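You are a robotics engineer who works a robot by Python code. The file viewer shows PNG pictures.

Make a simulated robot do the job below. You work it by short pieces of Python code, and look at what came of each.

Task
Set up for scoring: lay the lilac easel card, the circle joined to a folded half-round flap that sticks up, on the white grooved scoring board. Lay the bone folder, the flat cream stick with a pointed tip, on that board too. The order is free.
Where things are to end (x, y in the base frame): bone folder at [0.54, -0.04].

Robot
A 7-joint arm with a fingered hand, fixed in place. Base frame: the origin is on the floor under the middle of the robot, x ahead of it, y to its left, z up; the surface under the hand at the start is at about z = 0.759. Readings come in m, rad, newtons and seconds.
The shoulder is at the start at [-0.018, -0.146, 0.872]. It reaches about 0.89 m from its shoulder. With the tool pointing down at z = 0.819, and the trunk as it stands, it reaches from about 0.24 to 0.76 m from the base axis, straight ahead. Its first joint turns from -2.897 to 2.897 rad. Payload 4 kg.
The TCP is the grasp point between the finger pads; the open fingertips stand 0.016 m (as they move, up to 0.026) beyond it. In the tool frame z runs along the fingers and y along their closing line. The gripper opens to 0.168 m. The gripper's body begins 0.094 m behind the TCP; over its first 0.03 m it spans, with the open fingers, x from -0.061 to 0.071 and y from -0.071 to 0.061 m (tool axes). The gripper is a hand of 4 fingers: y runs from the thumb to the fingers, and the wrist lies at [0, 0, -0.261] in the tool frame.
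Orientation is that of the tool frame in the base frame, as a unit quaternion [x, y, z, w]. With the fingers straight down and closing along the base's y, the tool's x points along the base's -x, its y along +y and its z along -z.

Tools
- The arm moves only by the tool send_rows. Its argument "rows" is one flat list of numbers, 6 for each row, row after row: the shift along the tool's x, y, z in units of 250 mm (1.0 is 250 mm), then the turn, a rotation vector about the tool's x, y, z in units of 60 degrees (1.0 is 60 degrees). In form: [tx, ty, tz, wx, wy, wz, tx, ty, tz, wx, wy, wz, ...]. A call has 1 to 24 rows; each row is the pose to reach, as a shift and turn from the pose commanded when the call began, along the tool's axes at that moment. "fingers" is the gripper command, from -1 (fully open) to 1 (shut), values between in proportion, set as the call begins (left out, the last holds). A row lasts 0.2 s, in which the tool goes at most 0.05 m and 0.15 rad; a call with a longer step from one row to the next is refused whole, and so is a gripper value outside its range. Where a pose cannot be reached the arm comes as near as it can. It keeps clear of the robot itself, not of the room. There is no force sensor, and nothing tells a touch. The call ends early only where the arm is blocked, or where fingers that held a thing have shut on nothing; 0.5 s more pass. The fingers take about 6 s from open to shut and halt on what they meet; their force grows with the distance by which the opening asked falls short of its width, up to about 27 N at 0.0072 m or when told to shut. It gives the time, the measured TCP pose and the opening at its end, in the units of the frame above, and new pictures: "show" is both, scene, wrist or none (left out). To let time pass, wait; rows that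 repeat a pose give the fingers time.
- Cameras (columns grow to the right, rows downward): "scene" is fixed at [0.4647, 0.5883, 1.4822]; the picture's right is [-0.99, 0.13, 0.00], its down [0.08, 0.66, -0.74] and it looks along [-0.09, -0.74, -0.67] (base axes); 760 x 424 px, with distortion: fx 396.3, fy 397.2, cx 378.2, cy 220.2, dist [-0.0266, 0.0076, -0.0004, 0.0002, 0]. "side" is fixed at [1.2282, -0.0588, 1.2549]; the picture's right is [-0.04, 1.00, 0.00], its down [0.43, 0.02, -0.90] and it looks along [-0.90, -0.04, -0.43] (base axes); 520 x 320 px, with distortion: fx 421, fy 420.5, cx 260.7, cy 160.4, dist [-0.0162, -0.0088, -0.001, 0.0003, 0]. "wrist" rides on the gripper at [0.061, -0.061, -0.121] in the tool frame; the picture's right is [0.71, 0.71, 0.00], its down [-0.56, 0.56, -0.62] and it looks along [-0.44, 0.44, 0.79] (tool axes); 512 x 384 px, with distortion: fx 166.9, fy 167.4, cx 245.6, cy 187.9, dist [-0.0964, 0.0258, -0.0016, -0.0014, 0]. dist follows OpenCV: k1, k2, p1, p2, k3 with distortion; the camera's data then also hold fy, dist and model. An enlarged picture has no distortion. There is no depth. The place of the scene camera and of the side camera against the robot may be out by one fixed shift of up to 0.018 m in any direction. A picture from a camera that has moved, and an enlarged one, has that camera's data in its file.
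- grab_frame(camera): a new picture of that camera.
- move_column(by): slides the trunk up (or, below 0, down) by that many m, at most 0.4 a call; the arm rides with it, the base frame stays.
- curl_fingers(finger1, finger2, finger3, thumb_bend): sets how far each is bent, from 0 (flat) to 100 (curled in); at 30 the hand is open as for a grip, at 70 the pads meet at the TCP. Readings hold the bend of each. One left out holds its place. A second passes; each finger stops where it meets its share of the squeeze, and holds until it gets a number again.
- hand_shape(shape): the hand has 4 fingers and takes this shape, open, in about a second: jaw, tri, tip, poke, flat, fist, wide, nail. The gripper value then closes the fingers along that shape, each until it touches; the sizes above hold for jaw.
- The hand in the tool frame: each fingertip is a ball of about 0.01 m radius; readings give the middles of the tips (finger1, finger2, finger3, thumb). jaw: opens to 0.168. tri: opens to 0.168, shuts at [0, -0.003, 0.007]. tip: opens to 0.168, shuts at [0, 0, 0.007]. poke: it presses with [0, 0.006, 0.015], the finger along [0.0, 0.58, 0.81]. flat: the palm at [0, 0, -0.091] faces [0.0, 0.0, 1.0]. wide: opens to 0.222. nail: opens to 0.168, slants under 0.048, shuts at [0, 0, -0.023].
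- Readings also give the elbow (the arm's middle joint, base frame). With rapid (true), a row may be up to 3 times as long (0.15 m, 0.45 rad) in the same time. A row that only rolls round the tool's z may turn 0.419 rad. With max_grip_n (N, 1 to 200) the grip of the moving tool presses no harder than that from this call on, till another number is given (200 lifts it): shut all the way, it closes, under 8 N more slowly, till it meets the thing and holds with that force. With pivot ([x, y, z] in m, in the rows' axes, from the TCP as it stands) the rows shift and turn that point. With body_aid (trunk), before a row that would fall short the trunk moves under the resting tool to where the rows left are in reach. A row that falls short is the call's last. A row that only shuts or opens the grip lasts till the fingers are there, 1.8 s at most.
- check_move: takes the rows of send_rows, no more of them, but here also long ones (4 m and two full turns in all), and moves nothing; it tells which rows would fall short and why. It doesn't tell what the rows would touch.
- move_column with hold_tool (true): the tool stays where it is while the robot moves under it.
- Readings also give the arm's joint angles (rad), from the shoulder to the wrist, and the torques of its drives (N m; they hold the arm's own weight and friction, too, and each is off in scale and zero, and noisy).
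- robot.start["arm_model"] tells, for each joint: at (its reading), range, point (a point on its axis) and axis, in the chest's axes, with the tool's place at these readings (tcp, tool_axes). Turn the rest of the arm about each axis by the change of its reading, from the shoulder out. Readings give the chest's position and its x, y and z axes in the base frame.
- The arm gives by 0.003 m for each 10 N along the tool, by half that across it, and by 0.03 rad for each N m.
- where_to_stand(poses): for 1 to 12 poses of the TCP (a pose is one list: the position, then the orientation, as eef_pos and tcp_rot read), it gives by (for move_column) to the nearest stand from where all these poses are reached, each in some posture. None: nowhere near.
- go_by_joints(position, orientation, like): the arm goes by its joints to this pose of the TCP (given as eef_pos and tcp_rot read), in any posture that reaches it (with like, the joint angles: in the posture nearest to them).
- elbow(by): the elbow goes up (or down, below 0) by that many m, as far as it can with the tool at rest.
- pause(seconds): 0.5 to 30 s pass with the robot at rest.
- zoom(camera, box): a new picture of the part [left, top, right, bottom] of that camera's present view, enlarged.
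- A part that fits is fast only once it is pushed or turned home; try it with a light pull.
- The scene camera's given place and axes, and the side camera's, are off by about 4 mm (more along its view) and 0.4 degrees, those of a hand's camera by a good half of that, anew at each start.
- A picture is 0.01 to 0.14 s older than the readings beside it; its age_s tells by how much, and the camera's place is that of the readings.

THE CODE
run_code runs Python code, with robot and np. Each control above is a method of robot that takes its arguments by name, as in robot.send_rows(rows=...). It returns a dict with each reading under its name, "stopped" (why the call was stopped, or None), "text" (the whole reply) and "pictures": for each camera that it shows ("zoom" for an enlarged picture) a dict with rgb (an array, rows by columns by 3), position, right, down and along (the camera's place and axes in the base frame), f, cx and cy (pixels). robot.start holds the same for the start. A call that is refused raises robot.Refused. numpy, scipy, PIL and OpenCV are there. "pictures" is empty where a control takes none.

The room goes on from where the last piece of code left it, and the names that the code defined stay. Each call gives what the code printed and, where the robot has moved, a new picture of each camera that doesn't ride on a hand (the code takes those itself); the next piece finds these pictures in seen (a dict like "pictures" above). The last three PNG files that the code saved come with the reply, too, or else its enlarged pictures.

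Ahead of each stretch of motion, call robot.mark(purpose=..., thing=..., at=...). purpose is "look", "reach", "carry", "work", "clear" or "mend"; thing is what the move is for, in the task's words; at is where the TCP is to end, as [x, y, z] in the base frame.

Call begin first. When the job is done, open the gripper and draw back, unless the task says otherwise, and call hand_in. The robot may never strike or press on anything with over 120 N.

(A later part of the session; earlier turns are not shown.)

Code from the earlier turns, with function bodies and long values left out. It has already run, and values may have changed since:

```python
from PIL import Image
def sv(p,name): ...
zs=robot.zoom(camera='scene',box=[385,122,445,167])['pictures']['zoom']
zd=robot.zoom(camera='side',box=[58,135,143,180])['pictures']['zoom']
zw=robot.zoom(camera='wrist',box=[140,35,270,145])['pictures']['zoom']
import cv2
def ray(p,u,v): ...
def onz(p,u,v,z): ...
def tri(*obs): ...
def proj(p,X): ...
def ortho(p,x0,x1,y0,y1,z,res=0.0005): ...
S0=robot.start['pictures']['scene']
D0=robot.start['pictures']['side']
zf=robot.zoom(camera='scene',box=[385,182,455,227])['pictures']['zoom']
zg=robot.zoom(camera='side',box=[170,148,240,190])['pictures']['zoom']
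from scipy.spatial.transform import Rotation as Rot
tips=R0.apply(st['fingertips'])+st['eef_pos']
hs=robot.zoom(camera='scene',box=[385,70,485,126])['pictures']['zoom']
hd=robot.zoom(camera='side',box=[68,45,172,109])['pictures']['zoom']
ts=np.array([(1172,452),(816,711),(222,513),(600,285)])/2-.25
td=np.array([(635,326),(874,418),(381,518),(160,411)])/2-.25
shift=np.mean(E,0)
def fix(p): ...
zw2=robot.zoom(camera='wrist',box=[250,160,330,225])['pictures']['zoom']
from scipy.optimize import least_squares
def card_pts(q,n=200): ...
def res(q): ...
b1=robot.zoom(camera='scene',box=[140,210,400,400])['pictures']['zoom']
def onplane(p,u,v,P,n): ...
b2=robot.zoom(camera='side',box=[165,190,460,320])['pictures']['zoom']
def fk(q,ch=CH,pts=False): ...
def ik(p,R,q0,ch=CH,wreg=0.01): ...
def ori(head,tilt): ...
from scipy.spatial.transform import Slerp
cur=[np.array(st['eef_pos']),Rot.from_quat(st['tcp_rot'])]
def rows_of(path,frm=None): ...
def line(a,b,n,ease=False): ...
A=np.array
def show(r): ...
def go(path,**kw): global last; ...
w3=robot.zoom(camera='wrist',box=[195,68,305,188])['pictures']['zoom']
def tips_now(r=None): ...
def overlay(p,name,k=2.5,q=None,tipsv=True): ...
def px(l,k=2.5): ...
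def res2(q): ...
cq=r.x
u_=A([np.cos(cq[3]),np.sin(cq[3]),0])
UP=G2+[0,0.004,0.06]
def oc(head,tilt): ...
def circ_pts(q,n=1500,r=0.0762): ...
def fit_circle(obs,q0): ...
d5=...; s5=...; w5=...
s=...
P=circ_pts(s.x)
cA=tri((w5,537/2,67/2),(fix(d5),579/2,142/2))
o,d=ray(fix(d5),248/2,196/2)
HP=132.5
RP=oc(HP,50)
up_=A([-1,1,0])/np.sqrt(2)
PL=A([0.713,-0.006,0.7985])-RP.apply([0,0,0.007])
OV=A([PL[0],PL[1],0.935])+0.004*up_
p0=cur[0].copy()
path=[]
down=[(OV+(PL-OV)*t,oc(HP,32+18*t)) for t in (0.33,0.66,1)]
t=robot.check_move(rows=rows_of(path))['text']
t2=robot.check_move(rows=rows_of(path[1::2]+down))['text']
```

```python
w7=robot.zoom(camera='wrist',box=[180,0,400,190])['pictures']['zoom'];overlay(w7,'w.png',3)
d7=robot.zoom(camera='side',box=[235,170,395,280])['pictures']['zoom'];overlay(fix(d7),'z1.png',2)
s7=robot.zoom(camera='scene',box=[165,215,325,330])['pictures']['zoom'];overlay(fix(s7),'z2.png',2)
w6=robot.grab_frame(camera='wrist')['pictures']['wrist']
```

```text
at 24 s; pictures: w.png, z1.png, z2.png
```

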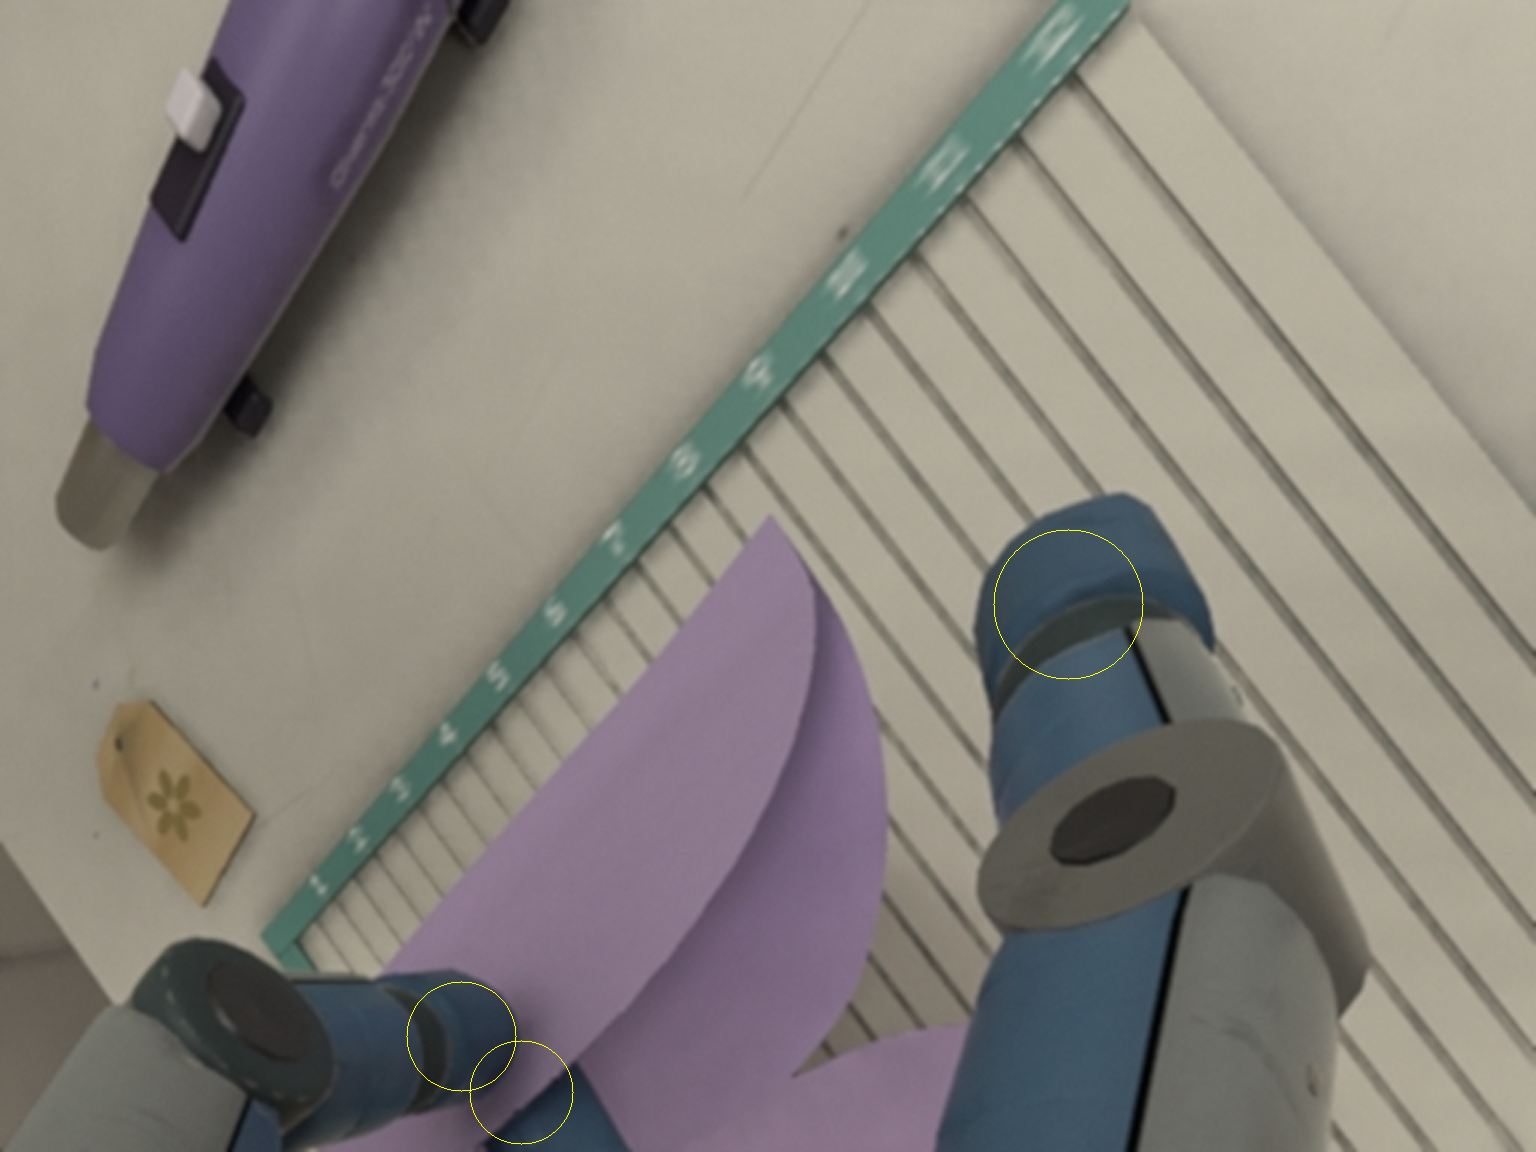

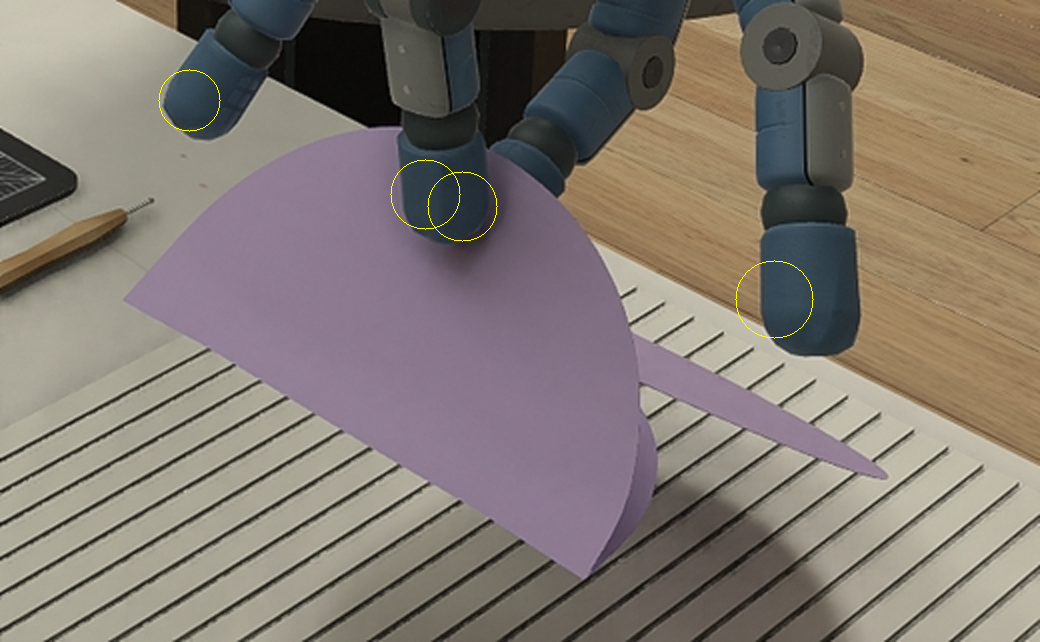

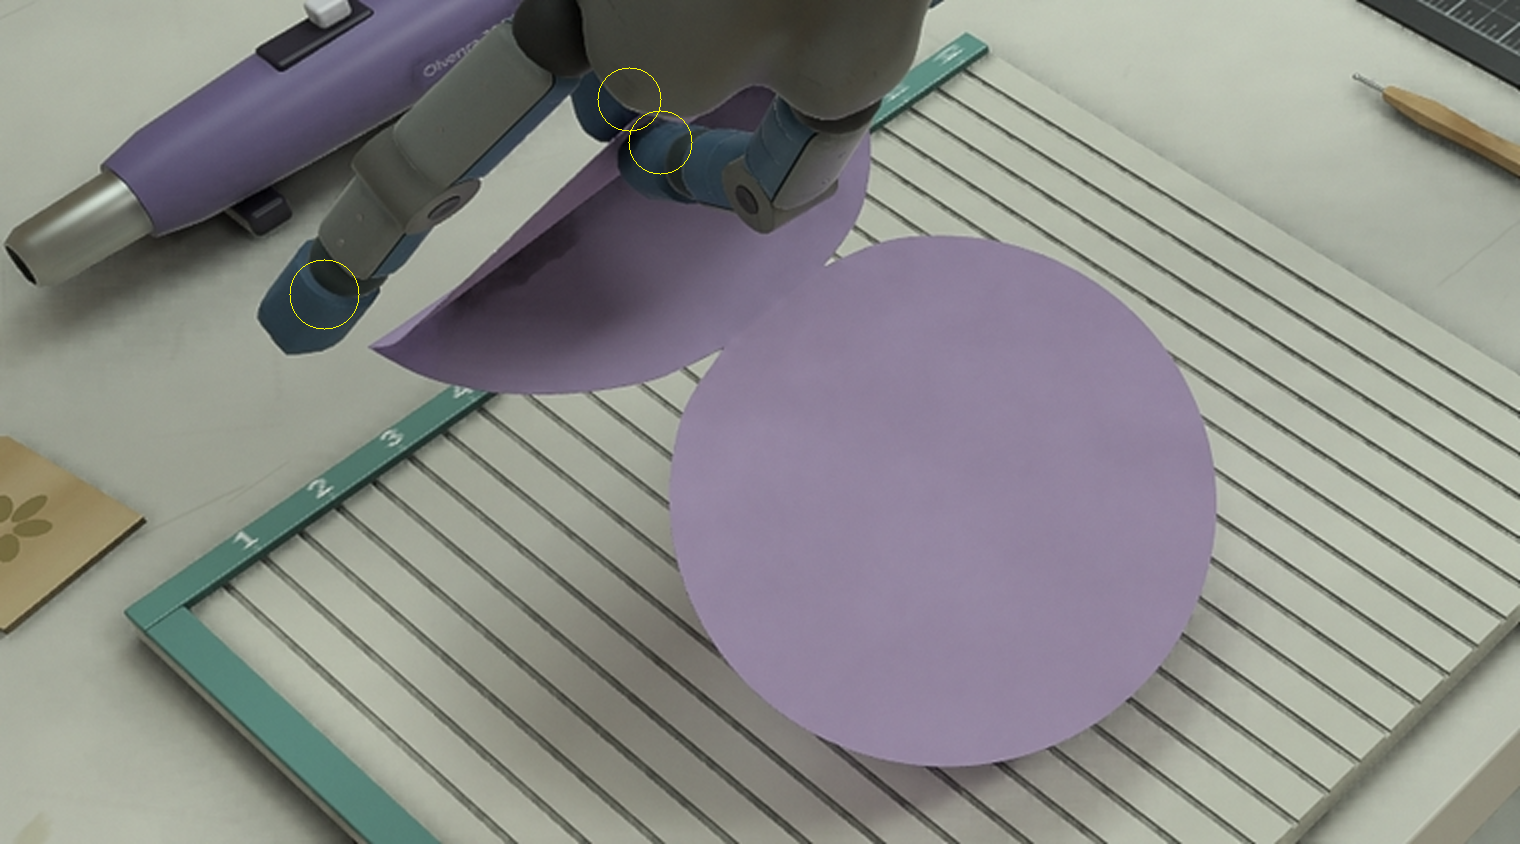

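```python
def q_(u,v,k): return ((u+.5)/k-.5,(v+.5)/k-.5)
def cam_of(p):
    if np.allclose(p['position'],S0['position'],atol=1e-3): return 0
    if np.allclose(p['position'],D0['position'],atol=1e-3): return 1
    return 2
def adj(p,c=None):
    c=CAL if c is None else c
    i=cam_of(p);d=c[6*i:6*i+6];q=dict(p)
    B=np.stack([p['right'],p['down'],p['along']],1)
    B2=B@Rot.from_rotvec(d[3:]).as_matrix()
    q['position']=A(p['position'])+(B@d[:3] if i==2 else d[:3]+c[18:21])
    q['right'],q['down'],q['along']=B2.T
    return q
tn=tips_now()
known=[(hs,a,t) for a,t in zip(ts,tips)]+[(hd,a,t) for a,t in zip(td,tips)]+[(d7,q_(205,103,2),tn[0]),(d7,q_(809,312,2),tn[2]),(d7,q_(444,205,2),tn[3]),(s7,q_(303,312,2),tn[2]),(s7,q_(653,163,2),tn[1])]
ties={'railO':[(w7,q_(263,935,3)),(s7,q_(124,612,2))],'railI':[(w7,q_(295,941,3)),(s7,q_(185,606,2))],
'1':[(w7,q_(318,885,3)),(s7,q_(245,540,2))],'2':[(w7,q_(358,840,3)),(s7,q_(320,488,2))],'3':[(w7,q_(400,790,3)),(s7,q_(392,438,2))],
'12':[(w7,q_(1052,37,3)),(s7,q_(948,53,2)),(b2,q_(92,679,3))],'10':[(w7,q_(845,274,3)),(b2,q_(182,759,3))],'8':[(w7,q_(684,463,3)),(b2,q_(282,848,3))],
'tag':[(w7,q_(254,815,3)),(s7,q_(145,518,2))],'speck':[(w7,q_(843,233,3)),(b2,q_(138,801,3))],
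'railE':[(w7,q_(1130,5,3)),(s7,q_(988,47,2)),(b2,q_(93,654,3))],
'groove':[(w6,q_(992,411,2)),(b1,(592,157)),(b2,q_(752,339,3))],'groove2':[(b1,(372,373)),(b2,q_(1415,678,3))],
'rail2':[(b1,(358,384)),(b2,q_(1460,690,3))],
'sty1':[(b1,(585,75)),(b2,q_(458,334,3)),(d7,q_(151,201,2))],'sty2':[(s7,q_(1356,77,2)),(b2,q_(233,445,3))],
'cA':[(w7,q_(769,514,3)),(d7,q_(124,299,2))],'cB':[(d7,q_(586,579,2)),(s7,q_(368,347,2))],'notch':[(w7,q_(790,1078,3)),(s7,q_(824,266,2))],
'A0':[(zs,(556,326)),(zd,(424,130)),(zw,(410,236)),(w3,q_(886,39,2.5))],'B0':[(zs,(361,124)),(zd,(71,162)),(zw,(131,62)),(w3,q_(307,652,2.5))],
'rose':[(w3,q_(309,592,2.5)),(zw,(147,46)),(zs,(387,127))],'leaf':[(w3,q_(673,185,2.5)),(zw,(358,174)),(zs,(531,266))],
'notch0':[(w3,q_(808,686,2.5)),(zs,(285,295)),(zd,(280,213))],
'ftip':[(zf,(518,86)),(zg,(131,85)),(zw2,(262,72))]}
def bundle():
    names=list(ties)
    X0=[tri(*[((fix(p) if cam_of(p)<2 else p),*uv) for p,uv in ties[n]])[0] for n in names]
    def f(x):
        c=x[:21];X=x[21:].reshape(-1,3);out=[]
        def e(p,uv,P,sig):
            q=adj(p,c);s=((P-q['position'])@q['along'])/q['f'];return list((proj(q,P)[0]-uv)*s/sig)
        for p,uv,P in known: out+=e(p,uv,P,0.0015)
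        for n,P in zip(names,X):
            for p,uv in ties[n]: out+=e(p,uv,P,0.0012 if cam_of(p)==2 else 0.0007)
        out+=list(c/A(([.003]*3+[.006]*3)*2+[.002]*3+[.004]*3+[.012]*3))
        return A(out)
    s=least_squares(f,np.r_[np.zeros(18),shift,np.ravel(X0)],x_scale=0.001,loss='soft_l1')
    print(s.x[:18].reshape(3,6),s.x[18:21],np.std(s.fun))
    return s.x[:21],dict(zip(names,s.x[21:].reshape(-1,3)))
CAL,PTS=bundle()
for n,P in PTS.items(): print(n,P)
s=fit_circle([(adj(s7),px([(670,500),(690,397),(940,235),(1060,262),(1160,340),(1216,500),(1180,635),(1080,735),(940,767),(800,728),(705,632)],2),[0,0]),(adj(d7),px([(888,476),(760,390),(700,362),(700,409),(800,451)],2),[0,0])],[0.64,0.07,0.83,-0.3,-0.5,0])
P=circ_pts(s.x);print(s.x,np.std(s.fun),P[np.argmin(P[:,2])],P[np.argmax(P[:,2])]);print(tn)
```

```text
[[ 0.0004  0.0012 -0.0004  0.0011 -0.0074  0.0031]
 [ 0.     -0.0006  0.0001 -0.0006  0.0024  0.0004]
 [ 0.0007 -0.0001 -0.0024  0.0004  0.0006  0.0021]] [ 0.0099  0.0109 -0.0039] 0.4141727182271087
railO [0.8973 0.0142 0.7712]
railI [0.8797 0.0144 0.7716]
1 [ 0.8676 -0.0083  0.7726]
2 [ 0.8492 -0.0262  0.773 ]
3 [ 0.8314 -0.0443  0.773 ]
12 [ 0.6702 -0.2069  0.7723]
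10 [ 0.7062 -0.171   0.7721]
8 [ 0.7423 -0.1348  0.7717]
tag [ 0.9072 -0.0307  0.7619]
speck [ 0.7112 -0.1848  0.7592]
railE [ 0.6563 -0.2096  0.7712]
groove [0.4391 0.0216 0.7672]
groove2 [0.646  0.2287 0.7674]
rail2 [0.656  0.2391 0.7713]
sty1 [ 0.4351 -0.1015  0.764 ]
sty2 [ 0.5235 -0.1832  0.7649]
cA [ 0.6874 -0.0925  0.8861]
cB [0.7904 0.0207 0.8814]
notch [0.6689 0.0026 0.8789]
A0 [ 0.1639 -0.4723  0.7619]
B0 [ 0.206  -0.6202  0.7614]
rose [ 0.1955 -0.6171  0.761 ]
leaf [ 0.1634 -0.5128  0.7615]
notch0 [ 0.2544 -0.5057  0.7617]
ftip [ 0.2029 -0.2912  0.7635]
[ 0.6352  0.0568  0.8385 -0.3155 -0.5343 -0.3787] 0.26185576260875093 [0.5902 0.0994 0.7941] [0.6767 0.0098 0.8818]
[[ 0.6425 -0.072   0.9201]
 [ 0.7066  0.0014  0.9262]
 [ 0.7751  0.0675  0.9448]
 [ 0.7145 -0.0087  0.9341]]
at 24 s; pictures: none, as the robot has not moved
```

```python
HP=130.5;RP=oc(HP,50)
PL=A([0.7164,-0.008,0.7995])-RP.apply([0,0,0.007]);print(PL)
p0=cur[0].copy();path=[]
for t in np.arange(1,15)/14:
    e=1-(1-t)**1.5
    g_=np.clip((e-0.2)/0.8,0,1);h_=1-(1-g_)**2
    p=p0+(PL-p0)*A([h_,h_,e])
    path.append((p,oc(132.5-2*min(e/0.2,1),32+18*g_)))
t=robot.check_move(rows=rows_of(path))['text'];print(t)
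if t.startswith('every'):
    robot.mark(purpose='carry',thing='lilac easel card',at=[float(x) for x in PL])
    r=go(path)
    w8=robot.zoom(camera='wrist',box=[150,40,420,280])['pictures']['zoom'];overlay(adj(w8),'w.png',2)
    d8=robot.zoom(camera='side',box=[225,205,415,320])['pictures']['zoom'];overlay(adj(d8),'z1.png',2)
    s8=robot.zoom(camera='scene',box=[175,240,335,350])['pictures']['zoom'];overlay(adj(s8),'z2.png',1.5)
```

```text
[ 0.7122 -0.0046  0.804 ]
every row is in reach
fingertips at the last pose, as now bent (base frame): [[0.649, -0.079, 0.793], [0.713, -0.005, 0.794], [0.781, 0.062, 0.811], [0.719, -0.013, 0.807]]
stopped None
time 27.4
eef_pos [0.7117, -0.0056, 0.8048]
tcp_rot [-0.34, 0.839, -0.373, 0.204]
finger_gap 0.0001
bend [27.0, 70.0, 27.0, 70.0]
fingertips [[0.0969, 0.0005, 0.0047], [-0.0005, 0.007, 0.0074], [-0.0971, -0.0001, 0.0038], [0.0004, -0.008, 0.0073]]
joint angles [0.105, -0.656, 0.543, 1.944, 0.833, 0.188, -2.157]
joint torques [0.17, -0.07, -13.5, -6.07, 1.35, -0.67, -0.08]
chest position [0.0009, -0.0005, 0.951]
err [-0.0005 -0.001   0.0008] [ 0.0012  0.0025 -0.0023]
at 27 s; pictures: scene, side, w.png, z1.png, z2.png
```

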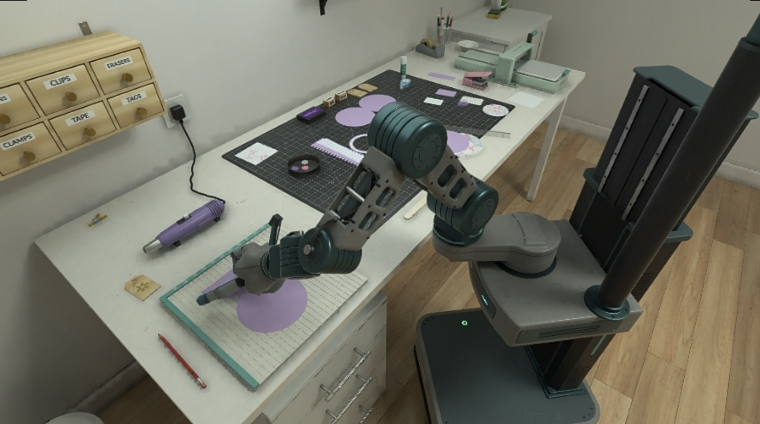

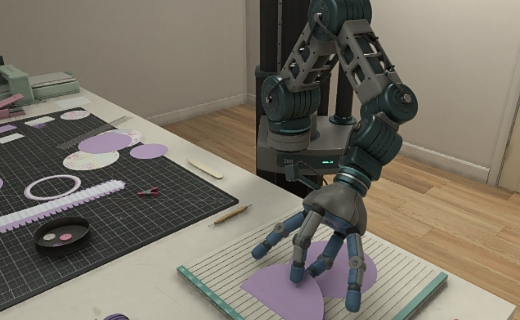

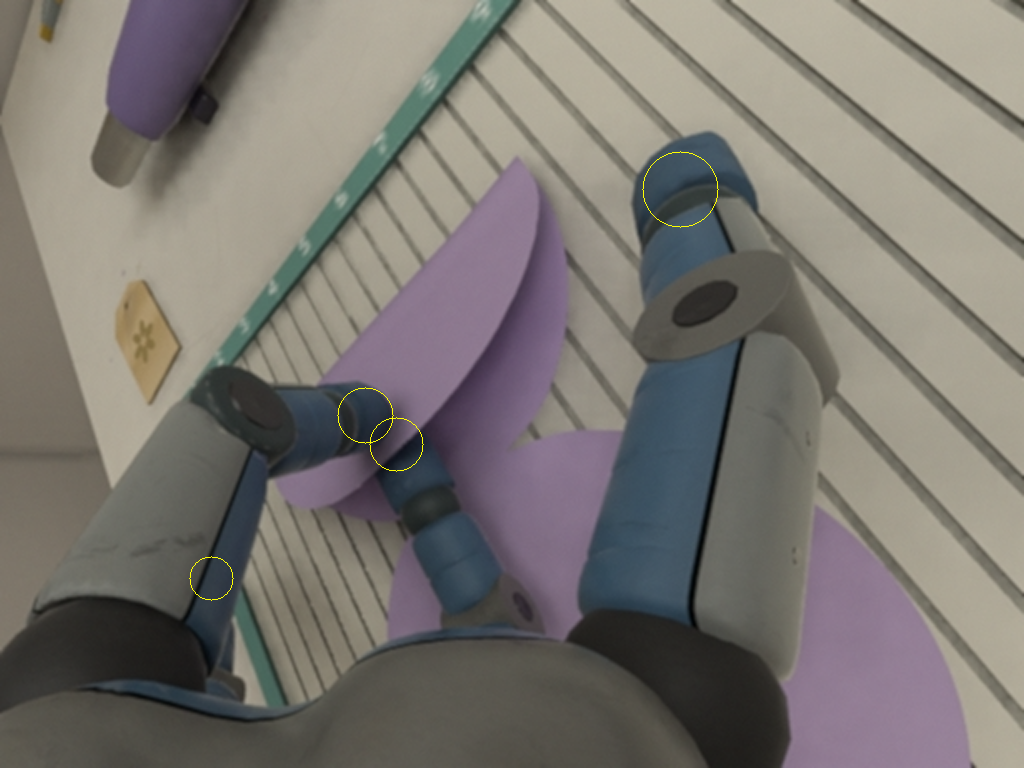

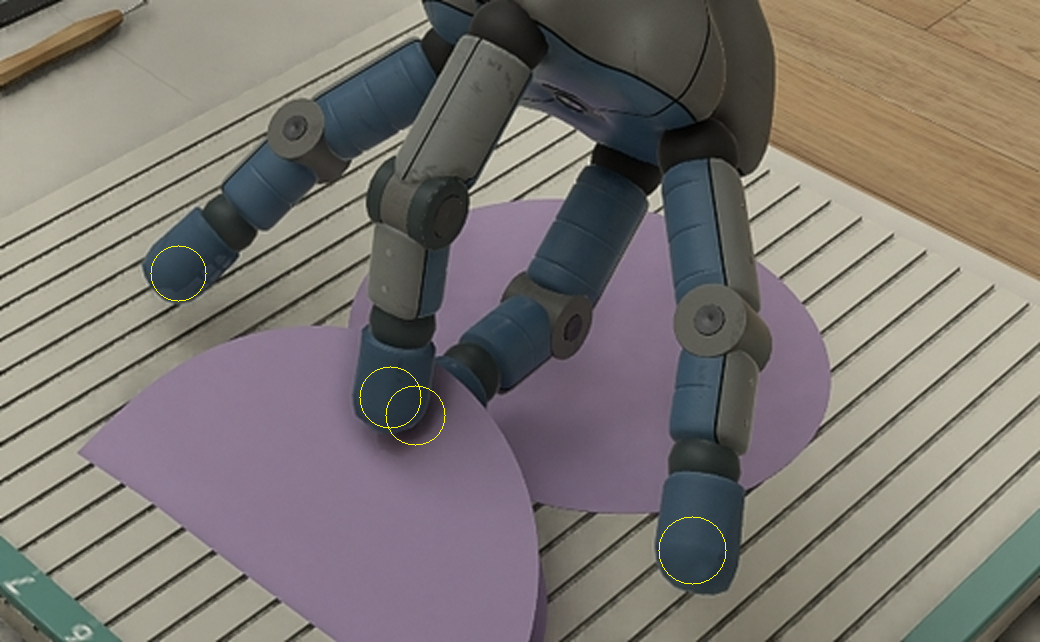

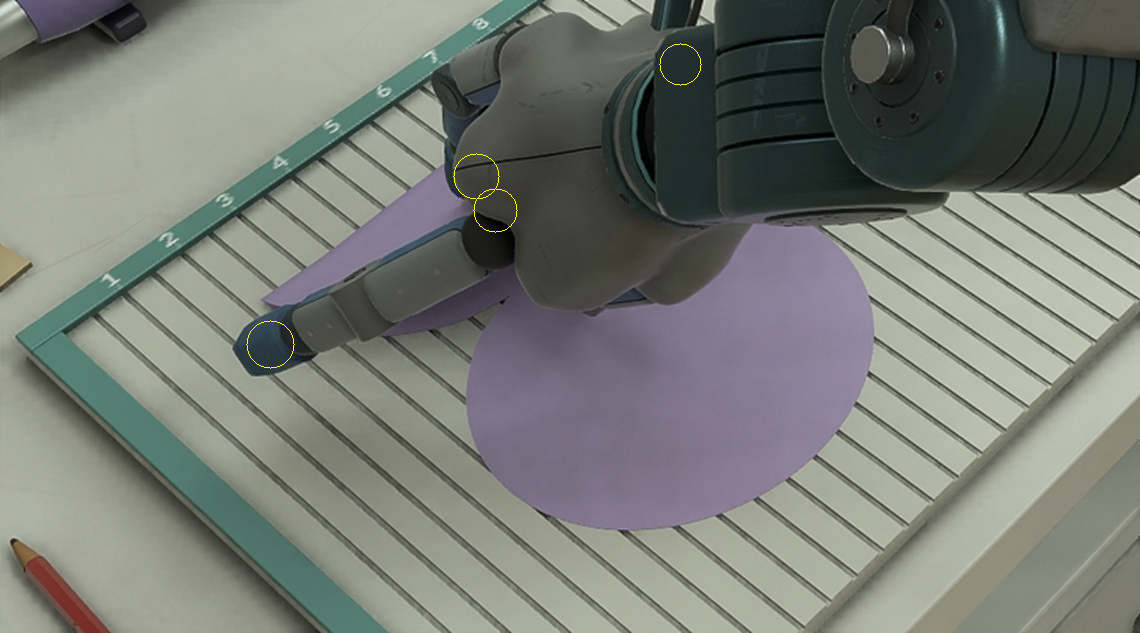

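```python
cA=tri((adj(w8),*q_(517,156,2)),(adj(d8),*q_(78,452,2)));print(cA)
uh=A([np.cos(np.radians(135)),np.sin(np.radians(135)),0]);fl=uh*np.cos(0.47)+A([0,0,np.sin(0.47)])
path=[(PL,RP)]+[(PL+fl*d,RP) for d in (0.006,0.016,0.03,0.046)]
a=path[-1][0];b=a+fl*0.06+[0,0,0.02];c=A([0.56,-0.03,0.90]);sl=Slerp([0,1],Rot.concatenate([RP,ori(134,12)]))
for t in np.arange(1,9)/8: path.append(((1-t)**2*a+2*t*(1-t)*b+t*t*c,sl(t)))
t=robot.check_move(rows=rows_of(path+[(A([0.26,-0.233,0.80]),ori(136,0)),(A([0.26,-0.233,0.74]),ori(136,0))]))['text'];print(t)
if t.startswith('every') and cA[0][2]<0.773:
    robot.mark(purpose='clear',thing='lilac easel card',at=[float(x) for x in c])
    r=go(path,fingers=0.786,show='wrist');w9=r['pictures']['wrist'];overlay(adj(w9),'w.png',2)
    d8=robot.zoom(camera='side',box=[225,205,415,320])['pictures']['zoom'];overlay(adj(d8),'z1.png',2,tipsv=False)
```

```text
(array([ 0.7036, -0.1051,  0.7683]), [0.0004, 0.0004])
every row is in reach
fingertips at the last pose, as now bent (base frame): [[0.192, -0.304, 0.735], [0.254, -0.229, 0.733], [0.327, -0.164, 0.736], [0.266, -0.24, 0.733]]
stopped None
time 31.3
eef_pos [0.5593, -0.0299, 0.9015]
tcp_rot [-0.371, 0.923, -0.097, 0.039]
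finger_gap 0.0183
bend [4.0, 66.0, 5.0, 66.0]
fingertips [[0.1234, 0.0001, -0.0128], [0.0004, 0.0184, 0.0057], [-0.1238, -0.0002, -0.0118], [0.0004, -0.0184, 0.0066]]
joint angles [0.295, -0.579, -0.023, 1.93, 0.421, 1.1, -2.44]
joint torques [0.28, 0.16, -8.31, -7.4, 0.13, -0.13, -0.02]
chest position [0.0009, -0.0006, 0.951]
err [-0.0007  0.0001  0.0015] [ 0.     -0.     -0.0036]
at 31 s; pictures: scene, side, w.png, z1.png
```

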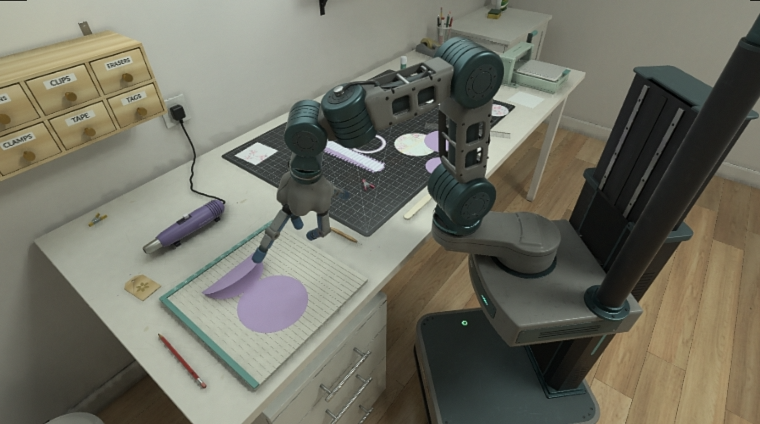

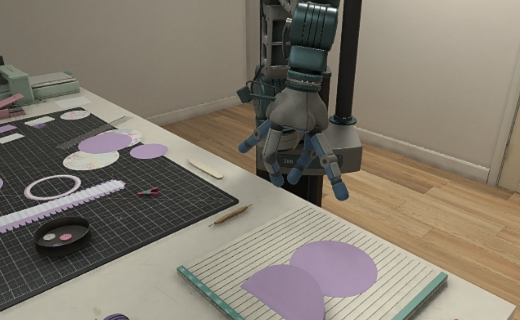

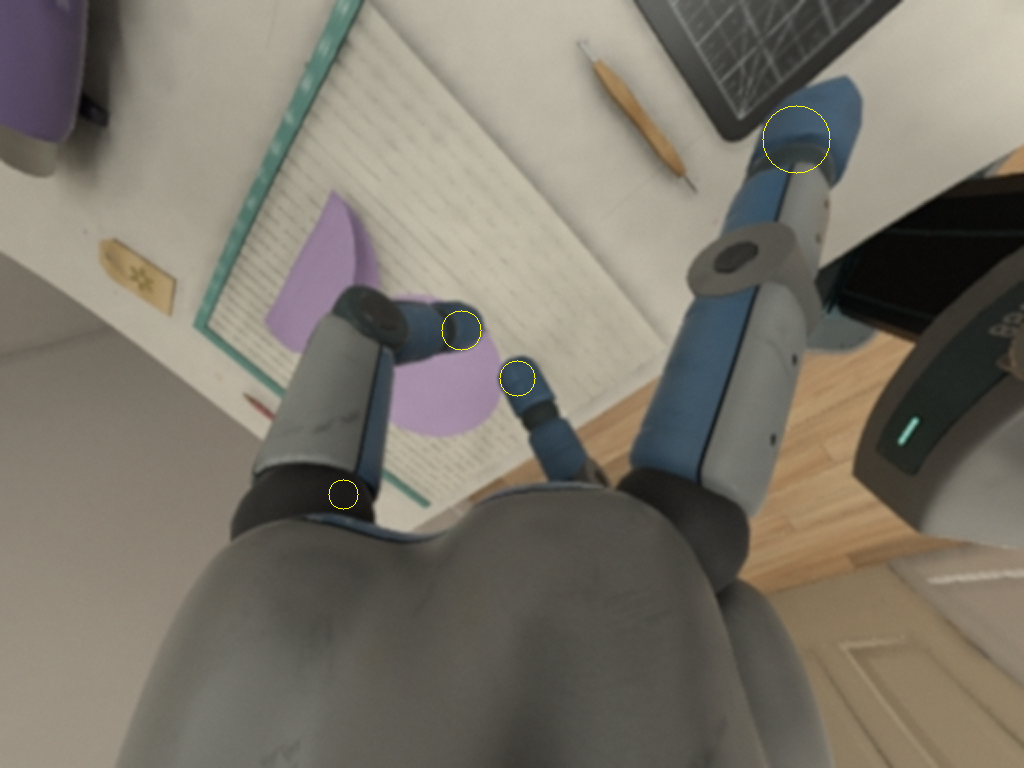

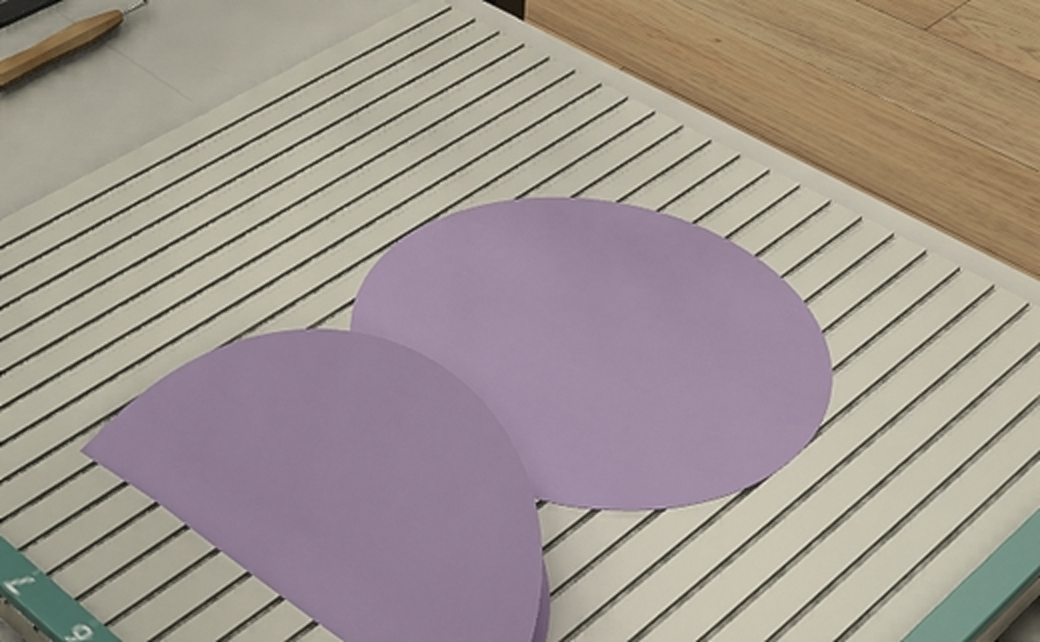

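```python
def ortho_r(p,C,ang,z,L=0.095,W=0.03,res=0.00015):
    a=A([np.cos(ang),np.sin(ang),0]);b=A([-np.sin(ang),np.cos(ang),0])
    S,T=np.meshgrid(np.arange(-L,L,res),np.arange(W,-W,-res))
    P=A([C[0],C[1],z])+S.ravel()[:,None]*a+T.ravel()[:,None]*b
    uv=proj(p,P).astype(np.float32)
    im=np.ascontiguousarray(cv2.remap(p['rgb'],uv[:,0].reshape(S.shape),uv[:,1].reshape(S.shape),cv2.INTER_CUBIC))
    for s in np.arange(-0.09,0.091,0.01):
        for t in (-0.02,-0.01,0,0.01,0.02):
            cv2.drawMarker(im,(int(round((s+L)/res)),int(round((W-t)/res))),(255,0,0) if abs(s)>1e-6 else (0,0,255),cv2.MARKER_CROSS,7,1)
    return im
FC=A([0.2575,-0.236]);FA=np.radians(45.5)
Image.fromarray(np.vstack([ortho_r(adj(p),FC,FA,0.765) for p in (zf,zg,zw2)])).save('o1.png')
```

```text
at 31 s; pictures: o1.png
```

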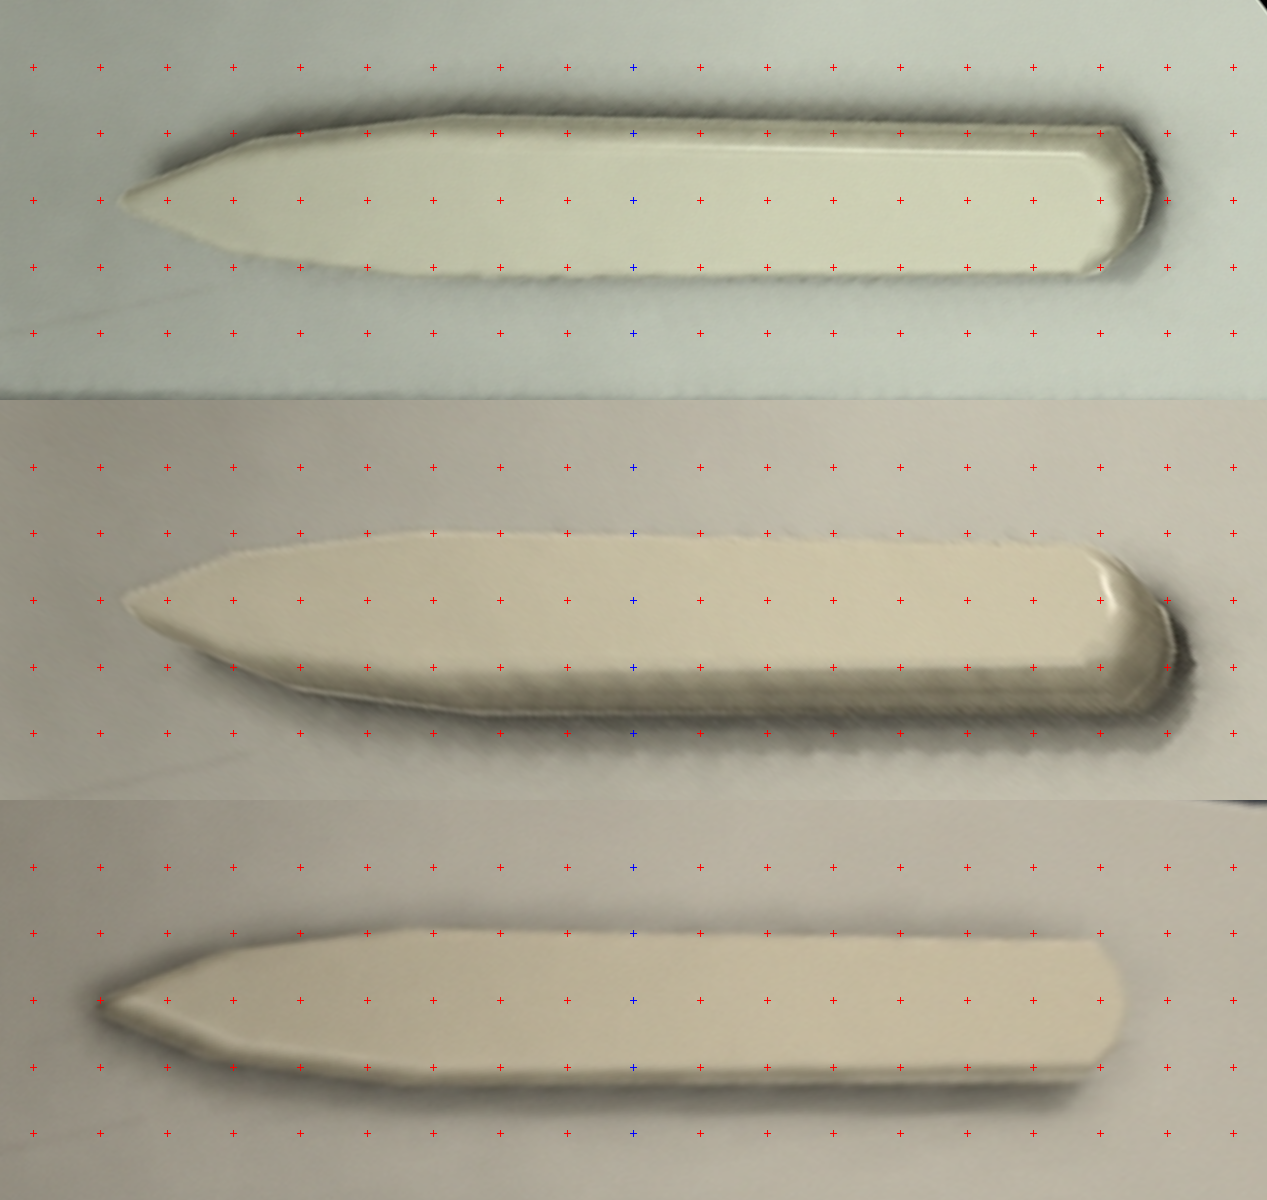

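```python
FG=A([0.2605,-0.2334]);RF=ori(135.2,0)
a=cur[0].copy();c=A([*FG,0.785]);b=A([FG[0]+0.02,FG[1]+0.015,0.88]);sl=Slerp([0,1],Rot.concatenate([cur[1],RF]));path=[]
for t in np.arange(1,23)/22:
    e=0.5*t+0.5*(3*t*t-2*t**3);path.append(((1-e)**2*a+2*e*(1-e)*b+e*e*c,sl(min(1,1.4*e))))
t=robot.check_move(rows=rows_of(path+[(A([*FG,0.745]),RF)]))['text'];print(t)
if t.startswith('every'):
    robot.mark(purpose='reach',thing='bone folder',at=[0.2605,-0.2334,0.755])
    show(robot.hand_shape(shape='nail'))
    r=go(path,fingers=1-2*0.033/0.168)
    print(tips_now())
    wa=robot.zoom(camera='wrist',box=[150,70,400,290])['pictures']['zoom'];overlay(adj(wa),'w.png',2)
    da=robot.zoom(camera='side',box=[160,125,255,190])['pictures']['zoom'];overlay(adj(da),'z1.png',2)
    sa=robot.zoom(camera='scene',box=[375,170,465,228])['pictures']['zoom'];overlay(adj(sa),'z2.png',1.5)
```

```text
every row is in reach
fingertips at the last pose, as now bent (base frame): [[0.173, -0.323, 0.758], [0.247, -0.221, 0.739], [0.348, -0.147, 0.758], [0.273, -0.247, 0.738]]
stopped None
time 32.2
eef_pos [0.5594, -0.0296, 0.9015]
tcp_rot [-0.371, 0.923, -0.097, 0.039]
finger_gap 0.1674
bend [4.0, 31.0, 5.0, 30.0]
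fingertips [[0.1234, 0.0001, -0.0128], [0.0002, 0.0926, 0.0079], [-0.1238, -0.0002, -0.0118], [-0.0001, -0.0915, 0.0078]]
joint angles [0.293, -0.579, -0.021, 1.929, 0.421, 1.101, -2.44]
joint torques [0.3, -0.15, -8.6, -7.28, 0.24, -0.23, -0.01]
chest position [0.0009, -0.0005, 0.951]
stopped None
time 36.9
eef_pos [0.261, -0.2342, 0.7849]
tcp_rot [-0.385, 0.923, 0.002, 0.001]
finger_gap 0.0327
bend [5.0, 70.0, 5.0, 45.0]
fingertips [[0.1234, 0.0001, -0.0128], [0.0006, 0.0264, -0.023], [-0.1236, -0.0005, -0.0124], [0.0, -0.0263, -0.0227]]
joint angles [1.566, -1.23, -0.222, 2.543, -0.007, 0.822, -2.693]
joint torques [0.61, -0.61, -4.64, -6.38, -0.12, 0.0, 0.01]
chest position [0.0008, -0.0006, 0.9505]
err [ 0.0005 -0.0008 -0.0001] [ 0.0045 -0.0003  0.0015]
[[ 0.1741 -0.3219  0.7973]
 [ 0.2418 -0.2162  0.808 ]
 [ 0.3483 -0.1468  0.7977]
 [ 0.2797 -0.2528  0.8075]]
at 37 s; pictures: scene, side, w.png, z1.png, z2.png
```

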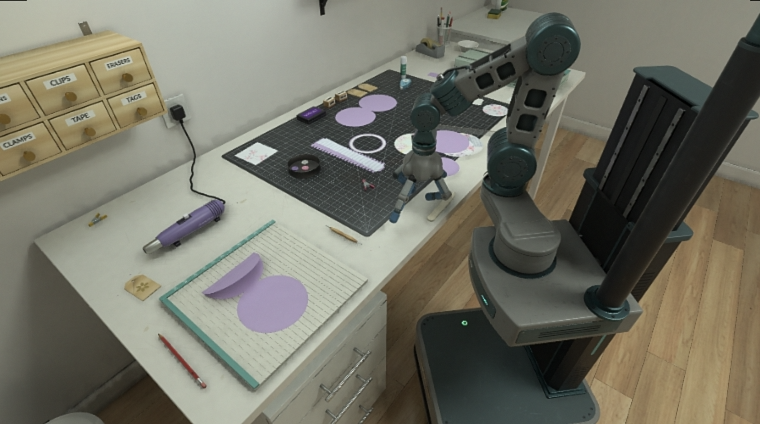

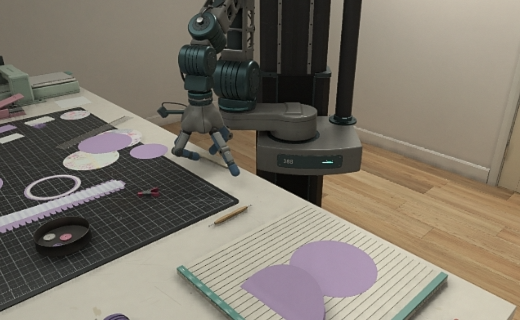

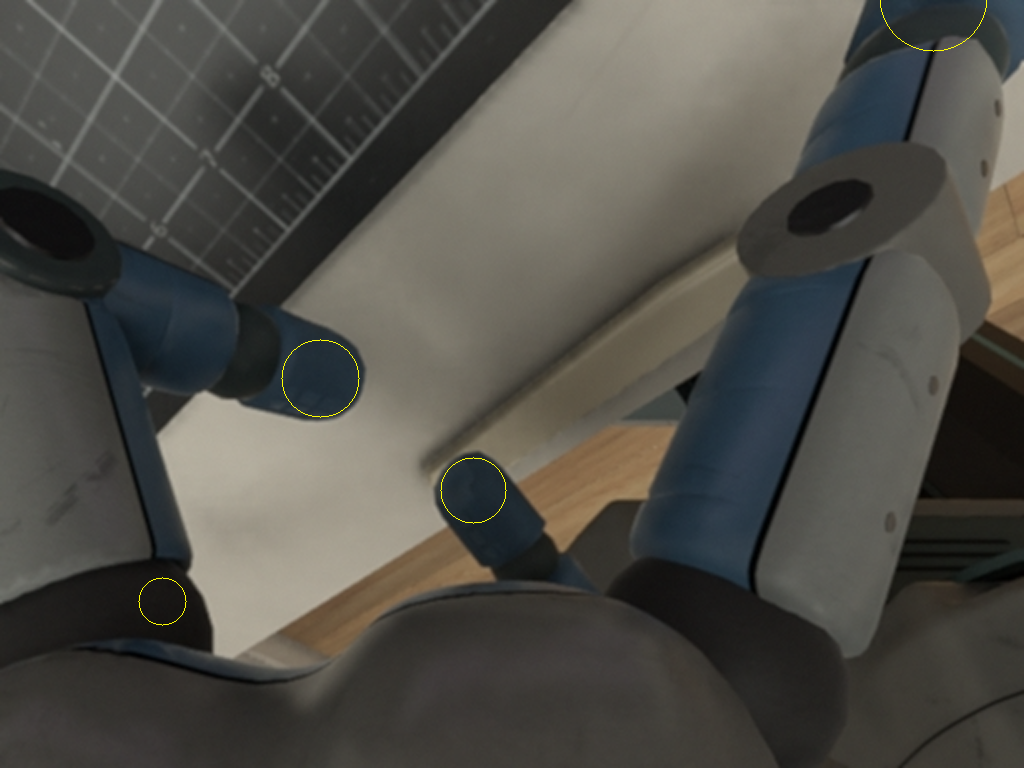

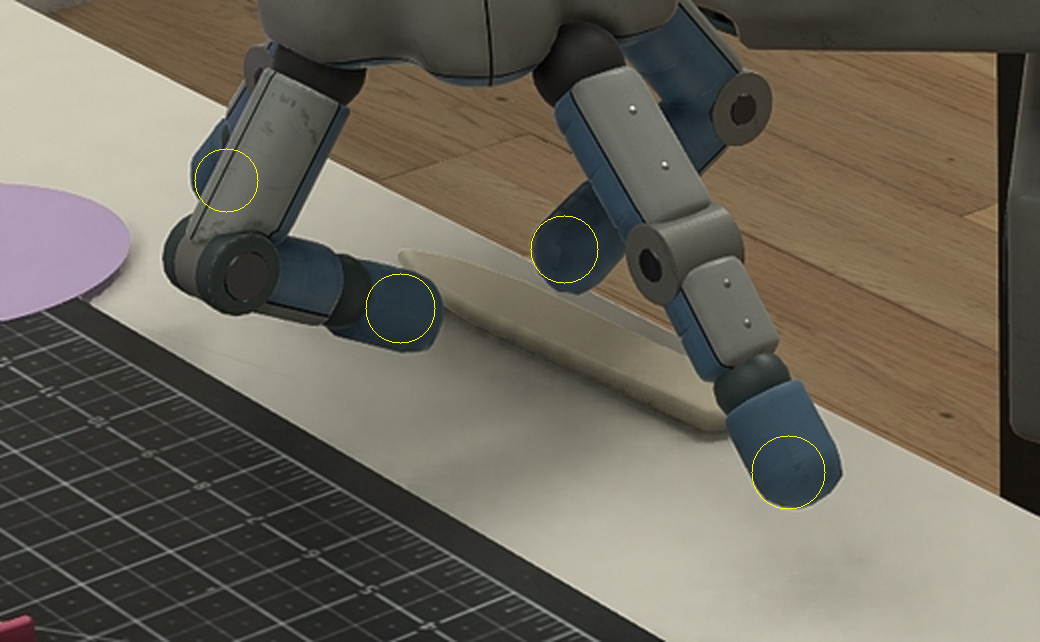

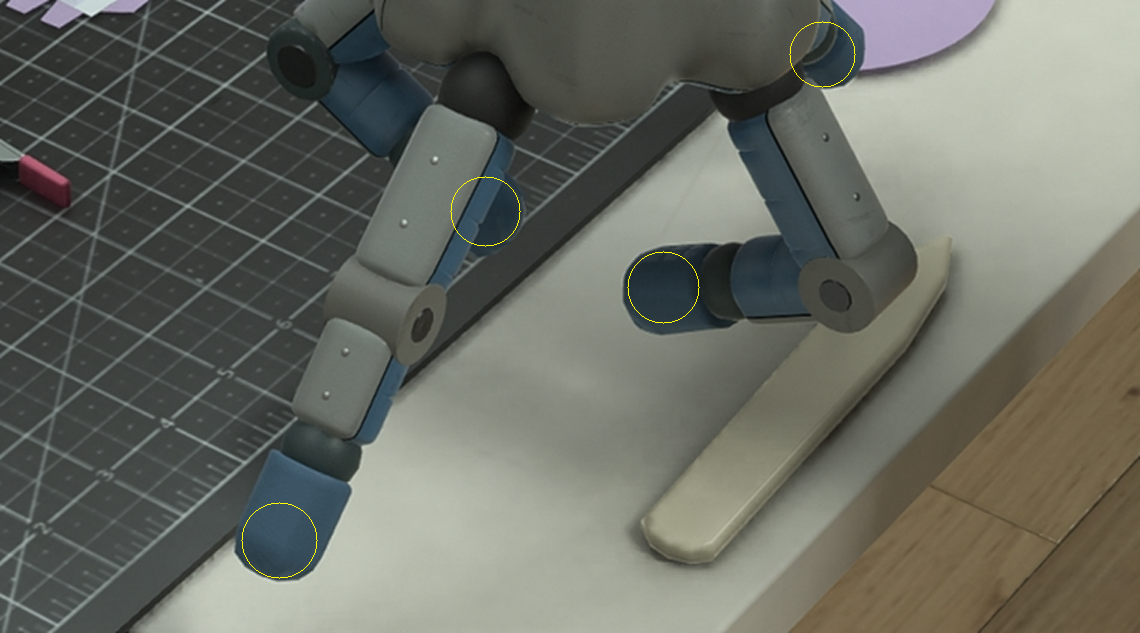

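```python
wb=robot.zoom(camera='wrist',box=[195,145,300,240])['pictures']['zoom']
def bright(p,name,k=2.5,g=0.6):
    im=(255*(p['rgb']/255.)**g).astype(np.uint8);Image.fromarray(cv2.resize(im,None,fx=k,fy=k,interpolation=cv2.INTER_CUBIC)).save(name)
bright(wb,'w.png')
db=robot.zoom(camera='side',box=[168,135,228,172])['pictures']['zoom'];bright(db,'z1.png')
Image.fromarray(np.vstack([ortho_r(adj(p),FC,FA,0.765) for p in (wa,sa)])).save('o1.png')
print(last['text'])
```

```text
time: 36.9
eef_pos: [0.261, -0.2342, 0.7849]
tcp_rot: [-0.385, 0.923, 0.002, 0.001]
finger_gap: 0.0327
shape: nail
bend: [5.0, 70.0, 5.0, 45.0]
fingertips: [[0.1234, 0.0001, -0.0128], [0.0006, 0.0264, -0.023], [-0.1236, -0.0005, -0.0124], [0.0, -0.0263, -0.0227]]
joint angles: [1.566, -1.23, -0.222, 2.543, -0.007, 0.822, -2.693]
joint torques: [0.61, -0.61, -4.64, -6.38, -0.12, 0.0, 0.01]
elbow: [0.039, -0.1584, 1.2145]
joints allow a turn about the tool's z of: [5.585, -0.349]
trunk travel left (down, up): [-0.435, 0.155]
chest position: [0.0008, -0.0006, 0.9505]
chest axes: [[1.0, 0.0, 0.0001], [0.0, 1.0, 0.0001], [-0.0001, -0.0001, 1.0]]
at 37 s; pictures: w.png, z1.png, o1.png
```

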